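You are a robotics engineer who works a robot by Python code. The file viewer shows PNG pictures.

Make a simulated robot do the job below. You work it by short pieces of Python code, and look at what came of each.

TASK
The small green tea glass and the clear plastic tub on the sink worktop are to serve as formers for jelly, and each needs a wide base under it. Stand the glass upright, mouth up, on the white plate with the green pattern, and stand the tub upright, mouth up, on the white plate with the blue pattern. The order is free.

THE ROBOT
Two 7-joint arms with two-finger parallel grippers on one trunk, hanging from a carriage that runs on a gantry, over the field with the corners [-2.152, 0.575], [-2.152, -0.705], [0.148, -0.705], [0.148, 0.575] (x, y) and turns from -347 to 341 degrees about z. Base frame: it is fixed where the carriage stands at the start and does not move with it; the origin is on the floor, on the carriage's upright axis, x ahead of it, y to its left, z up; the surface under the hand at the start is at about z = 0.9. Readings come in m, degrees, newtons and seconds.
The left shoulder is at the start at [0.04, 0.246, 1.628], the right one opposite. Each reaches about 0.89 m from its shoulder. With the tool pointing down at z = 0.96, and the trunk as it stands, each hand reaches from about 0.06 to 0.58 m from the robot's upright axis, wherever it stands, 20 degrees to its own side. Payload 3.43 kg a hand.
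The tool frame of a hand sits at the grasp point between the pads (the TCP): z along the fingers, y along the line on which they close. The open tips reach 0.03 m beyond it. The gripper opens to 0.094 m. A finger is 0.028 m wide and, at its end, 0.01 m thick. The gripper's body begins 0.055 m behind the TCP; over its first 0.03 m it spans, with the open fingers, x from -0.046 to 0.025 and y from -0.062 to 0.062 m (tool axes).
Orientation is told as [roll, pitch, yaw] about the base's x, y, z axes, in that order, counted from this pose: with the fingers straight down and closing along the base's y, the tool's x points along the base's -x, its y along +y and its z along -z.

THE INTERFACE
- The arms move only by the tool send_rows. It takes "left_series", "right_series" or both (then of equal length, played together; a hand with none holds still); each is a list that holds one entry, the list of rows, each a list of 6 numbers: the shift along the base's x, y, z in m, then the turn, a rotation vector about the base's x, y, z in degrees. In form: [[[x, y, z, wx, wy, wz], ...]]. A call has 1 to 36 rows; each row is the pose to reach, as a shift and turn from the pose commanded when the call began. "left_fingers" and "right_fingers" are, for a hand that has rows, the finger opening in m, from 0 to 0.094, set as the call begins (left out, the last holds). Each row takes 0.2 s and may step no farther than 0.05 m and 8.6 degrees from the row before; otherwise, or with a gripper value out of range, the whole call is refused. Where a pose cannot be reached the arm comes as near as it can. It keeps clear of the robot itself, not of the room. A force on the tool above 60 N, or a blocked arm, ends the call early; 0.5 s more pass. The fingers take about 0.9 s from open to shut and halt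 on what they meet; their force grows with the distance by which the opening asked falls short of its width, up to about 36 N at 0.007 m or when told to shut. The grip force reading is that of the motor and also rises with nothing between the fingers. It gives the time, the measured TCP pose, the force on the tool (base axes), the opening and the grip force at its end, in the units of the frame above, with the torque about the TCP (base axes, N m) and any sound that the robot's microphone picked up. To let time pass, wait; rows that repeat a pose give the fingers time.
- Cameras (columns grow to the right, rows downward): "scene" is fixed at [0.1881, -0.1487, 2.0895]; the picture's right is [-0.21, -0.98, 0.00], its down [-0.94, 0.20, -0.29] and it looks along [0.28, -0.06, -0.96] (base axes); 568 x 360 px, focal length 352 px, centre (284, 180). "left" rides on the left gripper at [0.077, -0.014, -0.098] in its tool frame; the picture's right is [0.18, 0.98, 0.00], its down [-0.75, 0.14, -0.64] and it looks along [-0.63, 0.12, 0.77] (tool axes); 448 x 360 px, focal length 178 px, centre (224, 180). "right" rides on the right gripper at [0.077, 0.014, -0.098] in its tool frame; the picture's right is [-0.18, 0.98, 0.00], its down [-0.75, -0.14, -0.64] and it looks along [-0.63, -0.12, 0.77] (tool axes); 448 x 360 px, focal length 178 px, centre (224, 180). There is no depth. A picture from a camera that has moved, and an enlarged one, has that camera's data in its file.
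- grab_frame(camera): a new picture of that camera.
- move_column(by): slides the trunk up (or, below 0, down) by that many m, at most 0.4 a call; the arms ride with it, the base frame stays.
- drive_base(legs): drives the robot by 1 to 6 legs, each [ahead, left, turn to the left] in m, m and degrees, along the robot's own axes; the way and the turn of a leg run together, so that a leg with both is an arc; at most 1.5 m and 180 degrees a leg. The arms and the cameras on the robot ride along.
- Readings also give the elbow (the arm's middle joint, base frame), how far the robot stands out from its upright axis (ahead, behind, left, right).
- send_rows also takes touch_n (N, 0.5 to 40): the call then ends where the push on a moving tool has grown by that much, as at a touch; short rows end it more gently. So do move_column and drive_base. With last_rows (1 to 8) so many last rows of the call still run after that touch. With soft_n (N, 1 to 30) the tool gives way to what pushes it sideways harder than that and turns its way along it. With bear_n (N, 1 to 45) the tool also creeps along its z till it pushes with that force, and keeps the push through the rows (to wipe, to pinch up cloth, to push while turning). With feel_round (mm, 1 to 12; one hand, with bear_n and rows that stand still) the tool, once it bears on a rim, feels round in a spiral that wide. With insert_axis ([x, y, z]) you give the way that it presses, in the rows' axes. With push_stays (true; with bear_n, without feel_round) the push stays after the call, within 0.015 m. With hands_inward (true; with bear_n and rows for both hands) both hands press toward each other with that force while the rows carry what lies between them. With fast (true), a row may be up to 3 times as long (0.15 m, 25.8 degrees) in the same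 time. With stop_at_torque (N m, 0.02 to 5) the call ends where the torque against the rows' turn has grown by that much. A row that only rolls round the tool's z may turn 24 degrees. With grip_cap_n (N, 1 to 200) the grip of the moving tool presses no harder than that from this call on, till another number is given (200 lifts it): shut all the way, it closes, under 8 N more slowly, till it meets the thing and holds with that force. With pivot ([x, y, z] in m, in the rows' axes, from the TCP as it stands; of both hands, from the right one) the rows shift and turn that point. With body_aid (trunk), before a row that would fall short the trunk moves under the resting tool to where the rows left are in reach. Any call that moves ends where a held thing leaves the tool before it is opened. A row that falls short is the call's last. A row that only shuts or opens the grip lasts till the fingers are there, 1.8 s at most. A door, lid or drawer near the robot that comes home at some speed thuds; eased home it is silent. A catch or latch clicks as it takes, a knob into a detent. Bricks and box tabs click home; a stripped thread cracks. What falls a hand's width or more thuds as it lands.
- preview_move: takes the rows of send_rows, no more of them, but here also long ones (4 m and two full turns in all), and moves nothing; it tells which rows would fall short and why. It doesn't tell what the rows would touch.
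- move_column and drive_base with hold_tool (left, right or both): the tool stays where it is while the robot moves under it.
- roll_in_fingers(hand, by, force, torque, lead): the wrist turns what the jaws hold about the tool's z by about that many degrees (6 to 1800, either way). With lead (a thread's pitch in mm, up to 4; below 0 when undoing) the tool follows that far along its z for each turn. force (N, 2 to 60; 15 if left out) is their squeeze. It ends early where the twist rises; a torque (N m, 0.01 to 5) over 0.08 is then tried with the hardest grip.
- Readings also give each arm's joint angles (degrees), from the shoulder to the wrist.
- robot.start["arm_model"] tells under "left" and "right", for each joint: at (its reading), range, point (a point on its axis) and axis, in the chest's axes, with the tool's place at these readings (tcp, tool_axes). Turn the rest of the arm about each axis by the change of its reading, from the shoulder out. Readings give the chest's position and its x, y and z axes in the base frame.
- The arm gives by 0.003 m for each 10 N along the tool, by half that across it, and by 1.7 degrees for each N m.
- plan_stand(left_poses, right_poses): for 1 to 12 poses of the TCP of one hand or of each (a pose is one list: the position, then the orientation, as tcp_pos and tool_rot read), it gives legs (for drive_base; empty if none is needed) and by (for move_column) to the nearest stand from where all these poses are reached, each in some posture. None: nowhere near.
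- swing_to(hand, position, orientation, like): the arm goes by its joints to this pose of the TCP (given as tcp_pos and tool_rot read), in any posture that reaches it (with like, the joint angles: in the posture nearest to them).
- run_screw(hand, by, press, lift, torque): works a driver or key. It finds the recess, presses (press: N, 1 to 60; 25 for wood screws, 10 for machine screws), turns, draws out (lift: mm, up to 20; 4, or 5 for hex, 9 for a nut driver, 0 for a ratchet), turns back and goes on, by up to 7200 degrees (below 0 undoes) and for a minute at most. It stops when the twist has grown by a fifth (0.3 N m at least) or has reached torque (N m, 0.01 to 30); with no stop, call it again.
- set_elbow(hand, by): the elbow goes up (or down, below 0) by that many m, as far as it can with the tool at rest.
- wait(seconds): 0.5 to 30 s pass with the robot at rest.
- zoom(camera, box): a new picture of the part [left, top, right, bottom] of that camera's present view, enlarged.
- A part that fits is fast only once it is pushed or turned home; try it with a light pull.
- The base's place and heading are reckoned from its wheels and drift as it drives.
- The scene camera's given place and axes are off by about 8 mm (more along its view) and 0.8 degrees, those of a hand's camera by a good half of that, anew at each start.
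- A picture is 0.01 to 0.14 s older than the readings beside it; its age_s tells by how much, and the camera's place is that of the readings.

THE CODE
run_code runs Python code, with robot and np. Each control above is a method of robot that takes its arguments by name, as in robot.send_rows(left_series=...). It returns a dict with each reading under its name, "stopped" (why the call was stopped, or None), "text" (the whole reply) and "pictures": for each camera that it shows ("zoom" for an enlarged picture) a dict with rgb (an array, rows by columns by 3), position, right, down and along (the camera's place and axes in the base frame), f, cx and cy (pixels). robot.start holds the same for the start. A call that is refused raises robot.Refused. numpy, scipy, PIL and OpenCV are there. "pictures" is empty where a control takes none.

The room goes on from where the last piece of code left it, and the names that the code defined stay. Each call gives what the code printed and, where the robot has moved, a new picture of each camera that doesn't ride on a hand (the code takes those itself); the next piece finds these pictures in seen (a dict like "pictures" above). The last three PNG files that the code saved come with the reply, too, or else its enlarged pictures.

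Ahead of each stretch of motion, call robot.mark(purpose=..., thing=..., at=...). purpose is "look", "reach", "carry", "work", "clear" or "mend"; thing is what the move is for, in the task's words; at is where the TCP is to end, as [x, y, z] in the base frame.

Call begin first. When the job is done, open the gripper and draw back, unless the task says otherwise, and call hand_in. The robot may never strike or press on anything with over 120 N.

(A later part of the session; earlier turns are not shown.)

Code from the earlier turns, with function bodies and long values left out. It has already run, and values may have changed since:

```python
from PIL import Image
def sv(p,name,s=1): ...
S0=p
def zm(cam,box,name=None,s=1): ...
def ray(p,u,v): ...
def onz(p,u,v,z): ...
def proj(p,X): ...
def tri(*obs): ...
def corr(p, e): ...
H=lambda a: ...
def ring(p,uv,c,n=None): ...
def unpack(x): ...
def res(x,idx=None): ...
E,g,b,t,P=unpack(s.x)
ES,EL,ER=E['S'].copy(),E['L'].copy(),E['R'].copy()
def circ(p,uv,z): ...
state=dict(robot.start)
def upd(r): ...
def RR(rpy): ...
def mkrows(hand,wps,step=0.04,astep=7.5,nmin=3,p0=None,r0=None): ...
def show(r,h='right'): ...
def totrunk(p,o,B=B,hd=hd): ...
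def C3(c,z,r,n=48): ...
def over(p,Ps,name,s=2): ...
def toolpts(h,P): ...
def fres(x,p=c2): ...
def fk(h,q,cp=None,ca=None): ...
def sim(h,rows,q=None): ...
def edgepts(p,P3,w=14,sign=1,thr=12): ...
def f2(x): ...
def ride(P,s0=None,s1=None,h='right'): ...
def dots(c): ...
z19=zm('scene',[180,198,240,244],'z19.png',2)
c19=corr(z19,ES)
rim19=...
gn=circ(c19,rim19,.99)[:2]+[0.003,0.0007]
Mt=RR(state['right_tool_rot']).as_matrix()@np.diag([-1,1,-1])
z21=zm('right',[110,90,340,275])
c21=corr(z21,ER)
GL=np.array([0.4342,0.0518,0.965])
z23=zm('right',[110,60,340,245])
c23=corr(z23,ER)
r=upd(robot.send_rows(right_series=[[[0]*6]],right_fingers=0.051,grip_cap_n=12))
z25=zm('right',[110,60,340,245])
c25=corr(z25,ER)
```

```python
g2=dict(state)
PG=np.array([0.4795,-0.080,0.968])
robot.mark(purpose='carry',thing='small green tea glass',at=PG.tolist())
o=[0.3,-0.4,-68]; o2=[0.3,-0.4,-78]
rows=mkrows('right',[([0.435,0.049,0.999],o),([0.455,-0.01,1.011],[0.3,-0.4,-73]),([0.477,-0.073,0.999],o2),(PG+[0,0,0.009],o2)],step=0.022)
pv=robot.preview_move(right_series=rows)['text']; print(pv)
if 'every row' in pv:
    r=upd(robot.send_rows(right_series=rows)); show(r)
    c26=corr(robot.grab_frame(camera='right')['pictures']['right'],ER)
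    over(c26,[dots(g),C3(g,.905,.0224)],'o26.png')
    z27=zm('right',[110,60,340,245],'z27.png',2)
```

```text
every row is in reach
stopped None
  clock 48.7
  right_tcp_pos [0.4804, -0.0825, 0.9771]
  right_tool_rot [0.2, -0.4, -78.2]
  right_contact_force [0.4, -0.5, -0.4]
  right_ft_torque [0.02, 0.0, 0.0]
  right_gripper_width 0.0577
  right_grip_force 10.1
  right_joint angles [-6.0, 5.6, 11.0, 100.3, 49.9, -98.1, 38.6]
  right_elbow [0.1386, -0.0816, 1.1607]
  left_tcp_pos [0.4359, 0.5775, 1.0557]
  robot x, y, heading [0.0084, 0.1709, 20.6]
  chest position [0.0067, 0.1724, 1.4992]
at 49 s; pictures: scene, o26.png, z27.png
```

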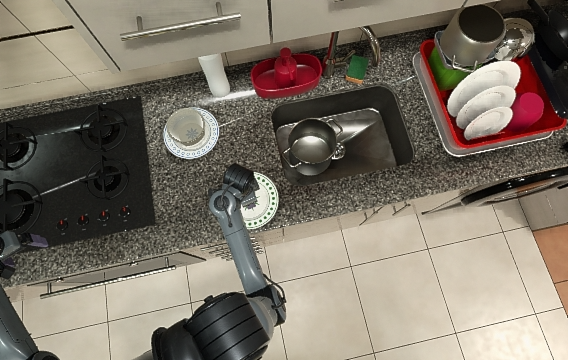

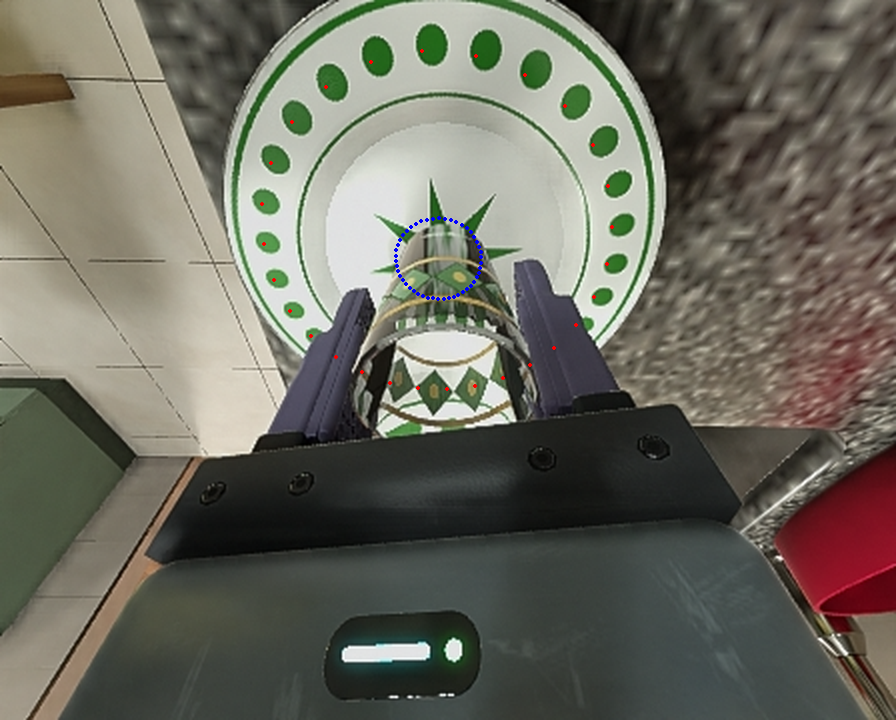

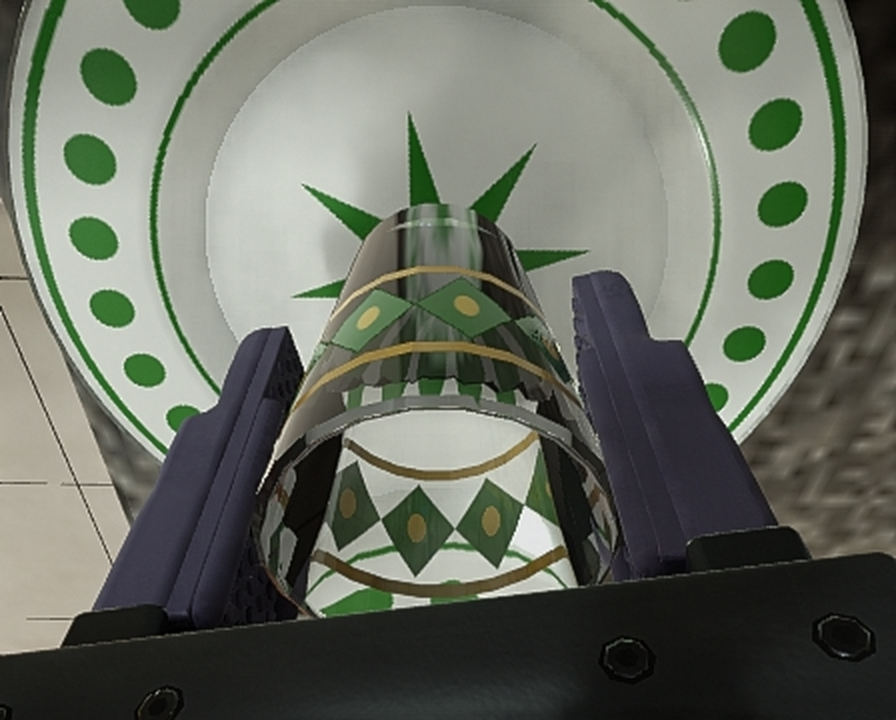

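```python
r=upd(robot.send_rows(right_series=[[[0,0.0015*min(1,d/0.005),-d,0,0,0] for d in (0.0025,0.005,0.007,0.0085,0.010,0.0115,0.013,0.0145)]],touch_n=3)); show(r)
z28=zm('right',[110,60,340,245],'z28.png',2)
p_=np.array(state['right_tcp_pos'])
END=np.array([0.47,-0.25,1.10])
rowsE=mkrows('right',[(p_+[0,0,0.07],o2),(p_+[0,-0.04,0.112],[6,0,-80]),(END,[16,0,-88])],step=0.035)
print(robot.preview_move(right_series=rowsE)['text']); print(np.array(rowsE[0]))
```

```text
stopped stopped in row 7 (right hand): the force on the tool changed by as much as was asked; the commanded pose now lies on the row's line, as far along as the tool got
  clock 50.5
  right_tcp_pos [0.4801, -0.0798, 0.9677]
  right_tool_rot [0.2, -0.4, -78.2]
  right_contact_force [0.0, -0.1, 0.6]
  right_ft_torque [-0.01, 0.02, 0.0]
  right_gripper_width 0.0577
  right_grip_force 10.4
  right_joint angles [-5.3, 4.2, 11.8, 98.7, 49.6, -96.3, 37.8]
  right_elbow [0.1418, -0.0725, 1.1601]
  left_tcp_pos [0.4359, 0.5775, 1.0557]
  robot x, y, heading [0.0084, 0.1709, 20.6]
  chest position [0.0067, 0.1724, 1.4991]
every row is in reach
[[  0.       0.       0.0069   0.0001  -0.0007   0.0477]
 [  0.       0.       0.0267   0.0024  -0.0114   0.1445]
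 [  0.       0.       0.0564   0.0124  -0.0588   0.1985]
 [  0.      -0.0042   0.0828   0.2311  -0.7672   0.0004]
 [  0.      -0.0286   0.1063   1.2174  -4.242   -1.1941]
 [ -0.0002  -0.0541   0.1166   1.6657  -7.0803  -2.5401]
 [ -0.0016  -0.0808   0.1234   1.9347  -9.5613  -4.0736]
 [ -0.0039  -0.1102   0.1285   2.1386 -11.9027  -5.8543]
 [ -0.0071  -0.1424   0.1315   2.263  -14.0704  -7.8822]
 [ -0.0093  -0.1631   0.1323   2.2934 -15.2734  -9.2176]
 [ -0.0101  -0.1702   0.1323   2.2955 -15.6565  -9.6826]]
at 51 s; pictures: scene, z28.png
```

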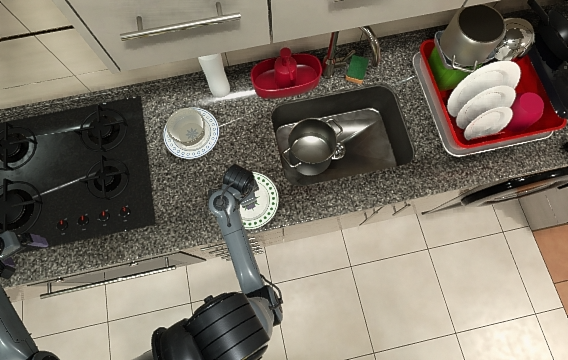

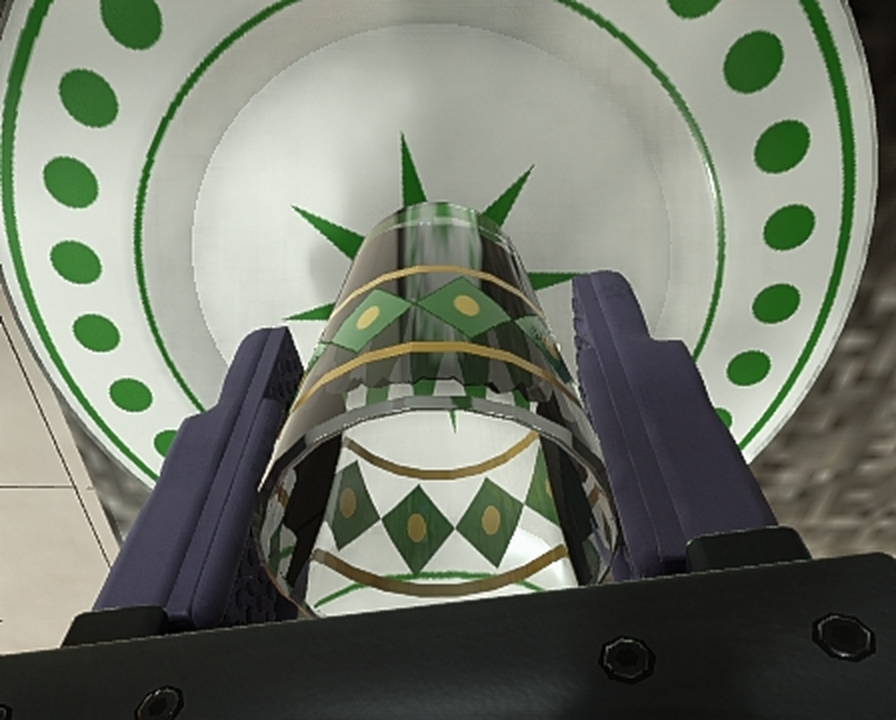

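```python
robot.mark(purpose='clear',thing='small green tea glass',at=END.tolist())
r=upd(robot.send_rows(right_series=[[[0]*6]],right_fingers=0.094)); print(r['stopped'],r['right_gripper_width'])
assert r['right_gripper_width']>0.085
r=upd(robot.send_rows(right_series=rowsE)); print(r['text'])
z29=zm('scene',[150,95,300,240]); c29=corr(z29,ES)
over(c29,[C3(g,.994,.029,24),C3(b,.983,.066,24)],'o29.png')
z30=zm('scene',[215,168,285,232],'z30.png',2)
SF=robot.grab_frame(camera='scene')['pictures']['scene']
Image.fromarray(np.vstack([S0['rgb'][:260],SF['rgb'][:260]])).resize((1136,1040),Image.LANCZOS).save('cmp.png')
```

```text
None 0.0938
clock: 54.1
left_tcp_pos: [0.436, 0.5775, 1.0557]
left_tool_rot: [0.0, -0.1, 20.5]
left_contact_force: [0.0, 0.3, -0.9]
left_ft_torque: [-0.02, -0.04, -0.04]
left_gripper_width: 0.0939
left_grip_force: 0.1
left_joint angles: [20.8, -3.3, 5.1, 82.4, -20.7, -103.8, 16.6]
left_elbow: [0.1029, 0.4532, 1.1949]
right_tcp_pos: [0.4698, -0.2509, 1.101]
right_tool_rot: [16.0, -0.1, -87.8]
right_contact_force: [-0.2, -0.3, 0.2]
right_ft_torque: [0.01, -0.03, 0.0]
right_gripper_width: 0.0938
right_grip_force: 0.1
right_joint angles: [-5.9, 7.1, 40.3, 115.1, 56.8, -107.6, 15.9]
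right_elbow: [0.1434, -0.1036, 1.1624]
right joints allow a turn about the tool's z of: [160.0, -10.0]
trunk travel left (down, up): [-0.652, 0.129]
robot x, y, heading: [0.0084, 0.1709, 20.6]
stands out: [0.592, 0.094, 0.307, 0.602]
chest position: [0.0067, 0.1724, 1.4995]
chest axes: [[0.9365, 0.3508, 0.0], [-0.3508, 0.9365, 0.0001], [0.0, -0.0001, 1.0]]
at 54 s; pictures: scene, o29.png, z30.png, cmp.png
```

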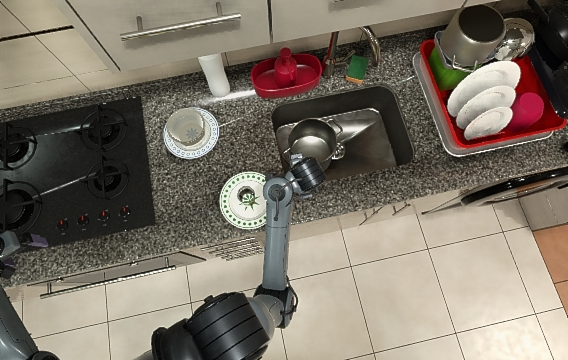

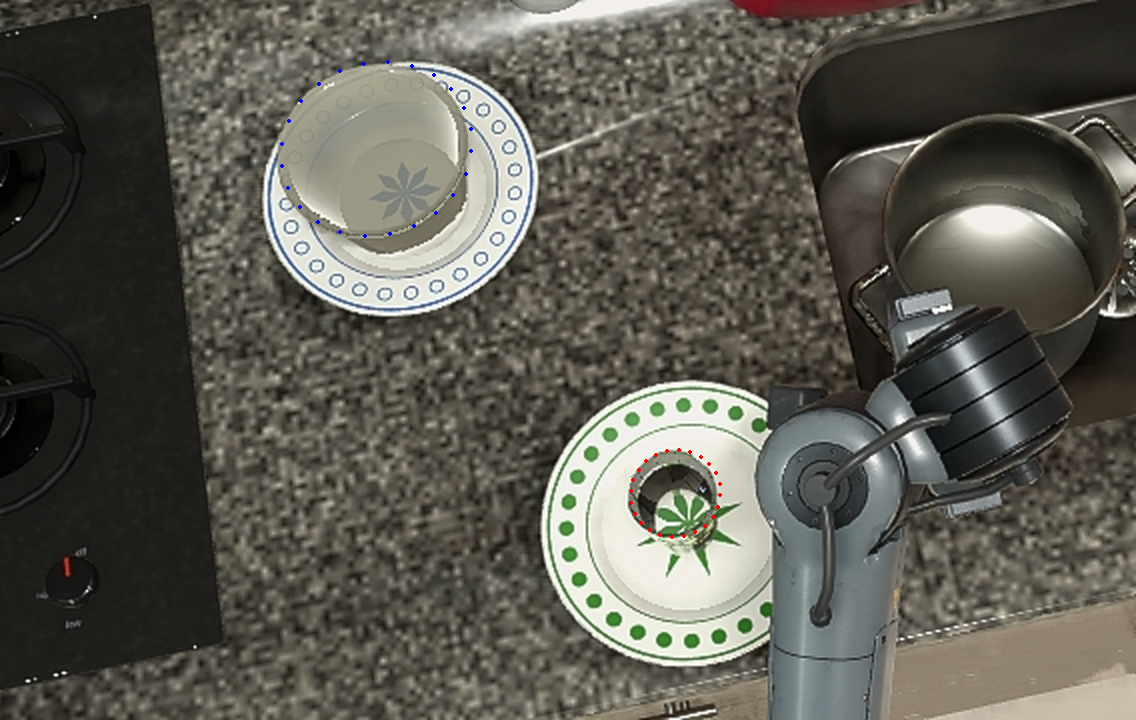

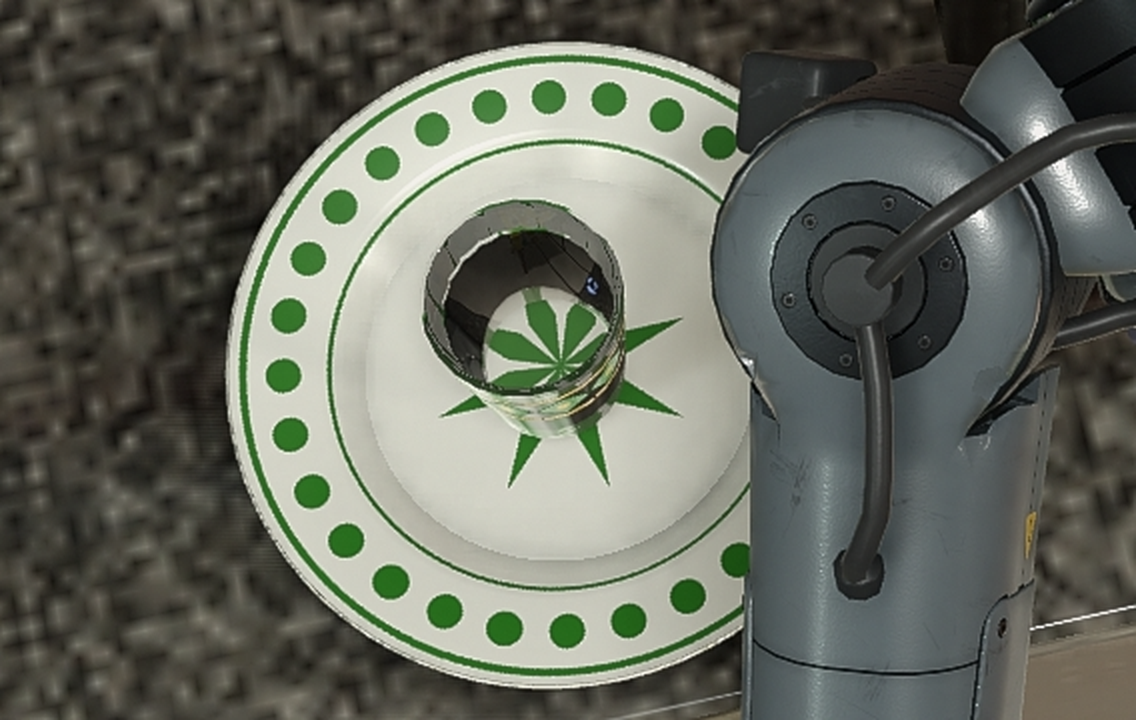

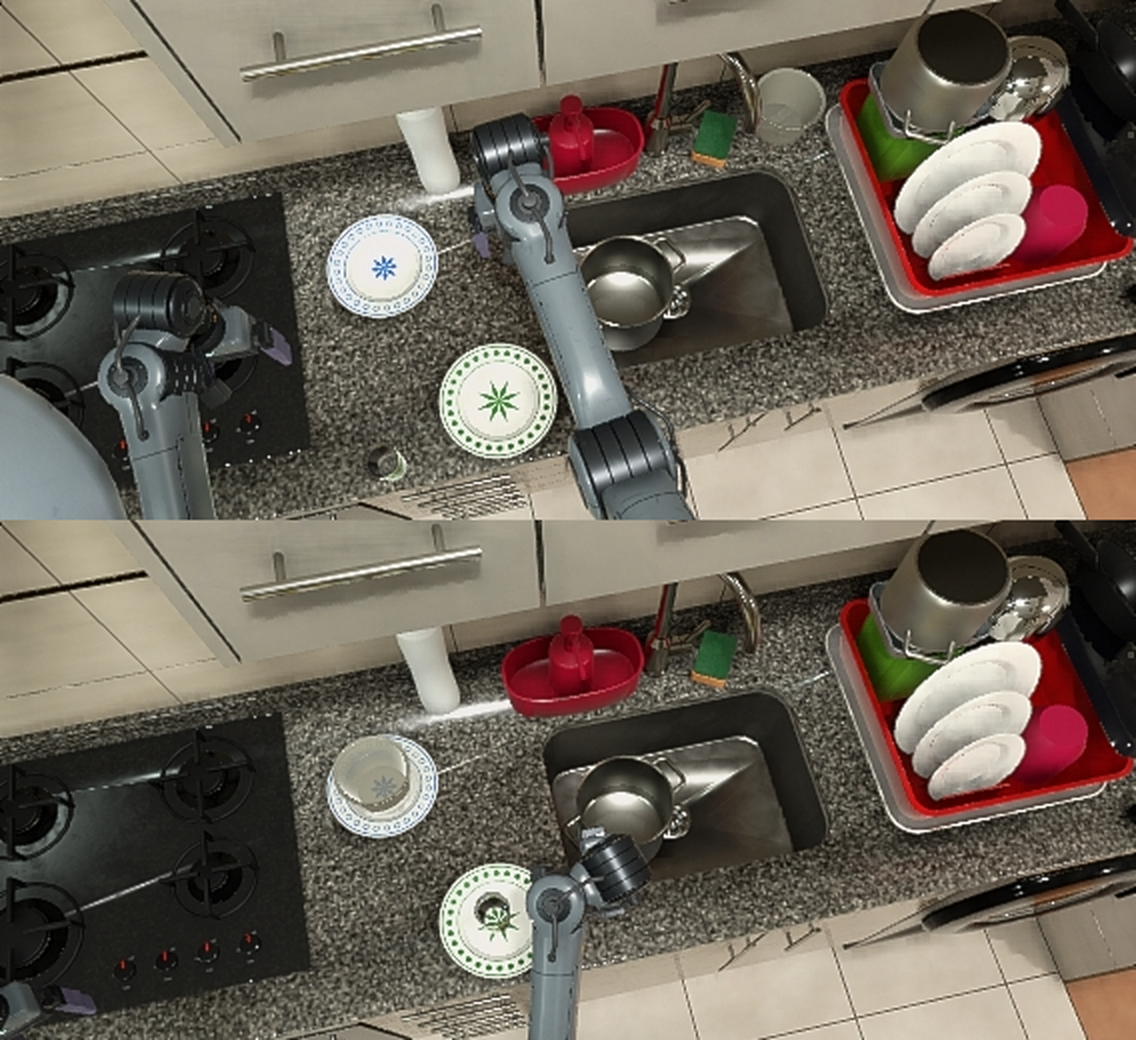

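Request:
hand_in()

```text
Handed in.
```

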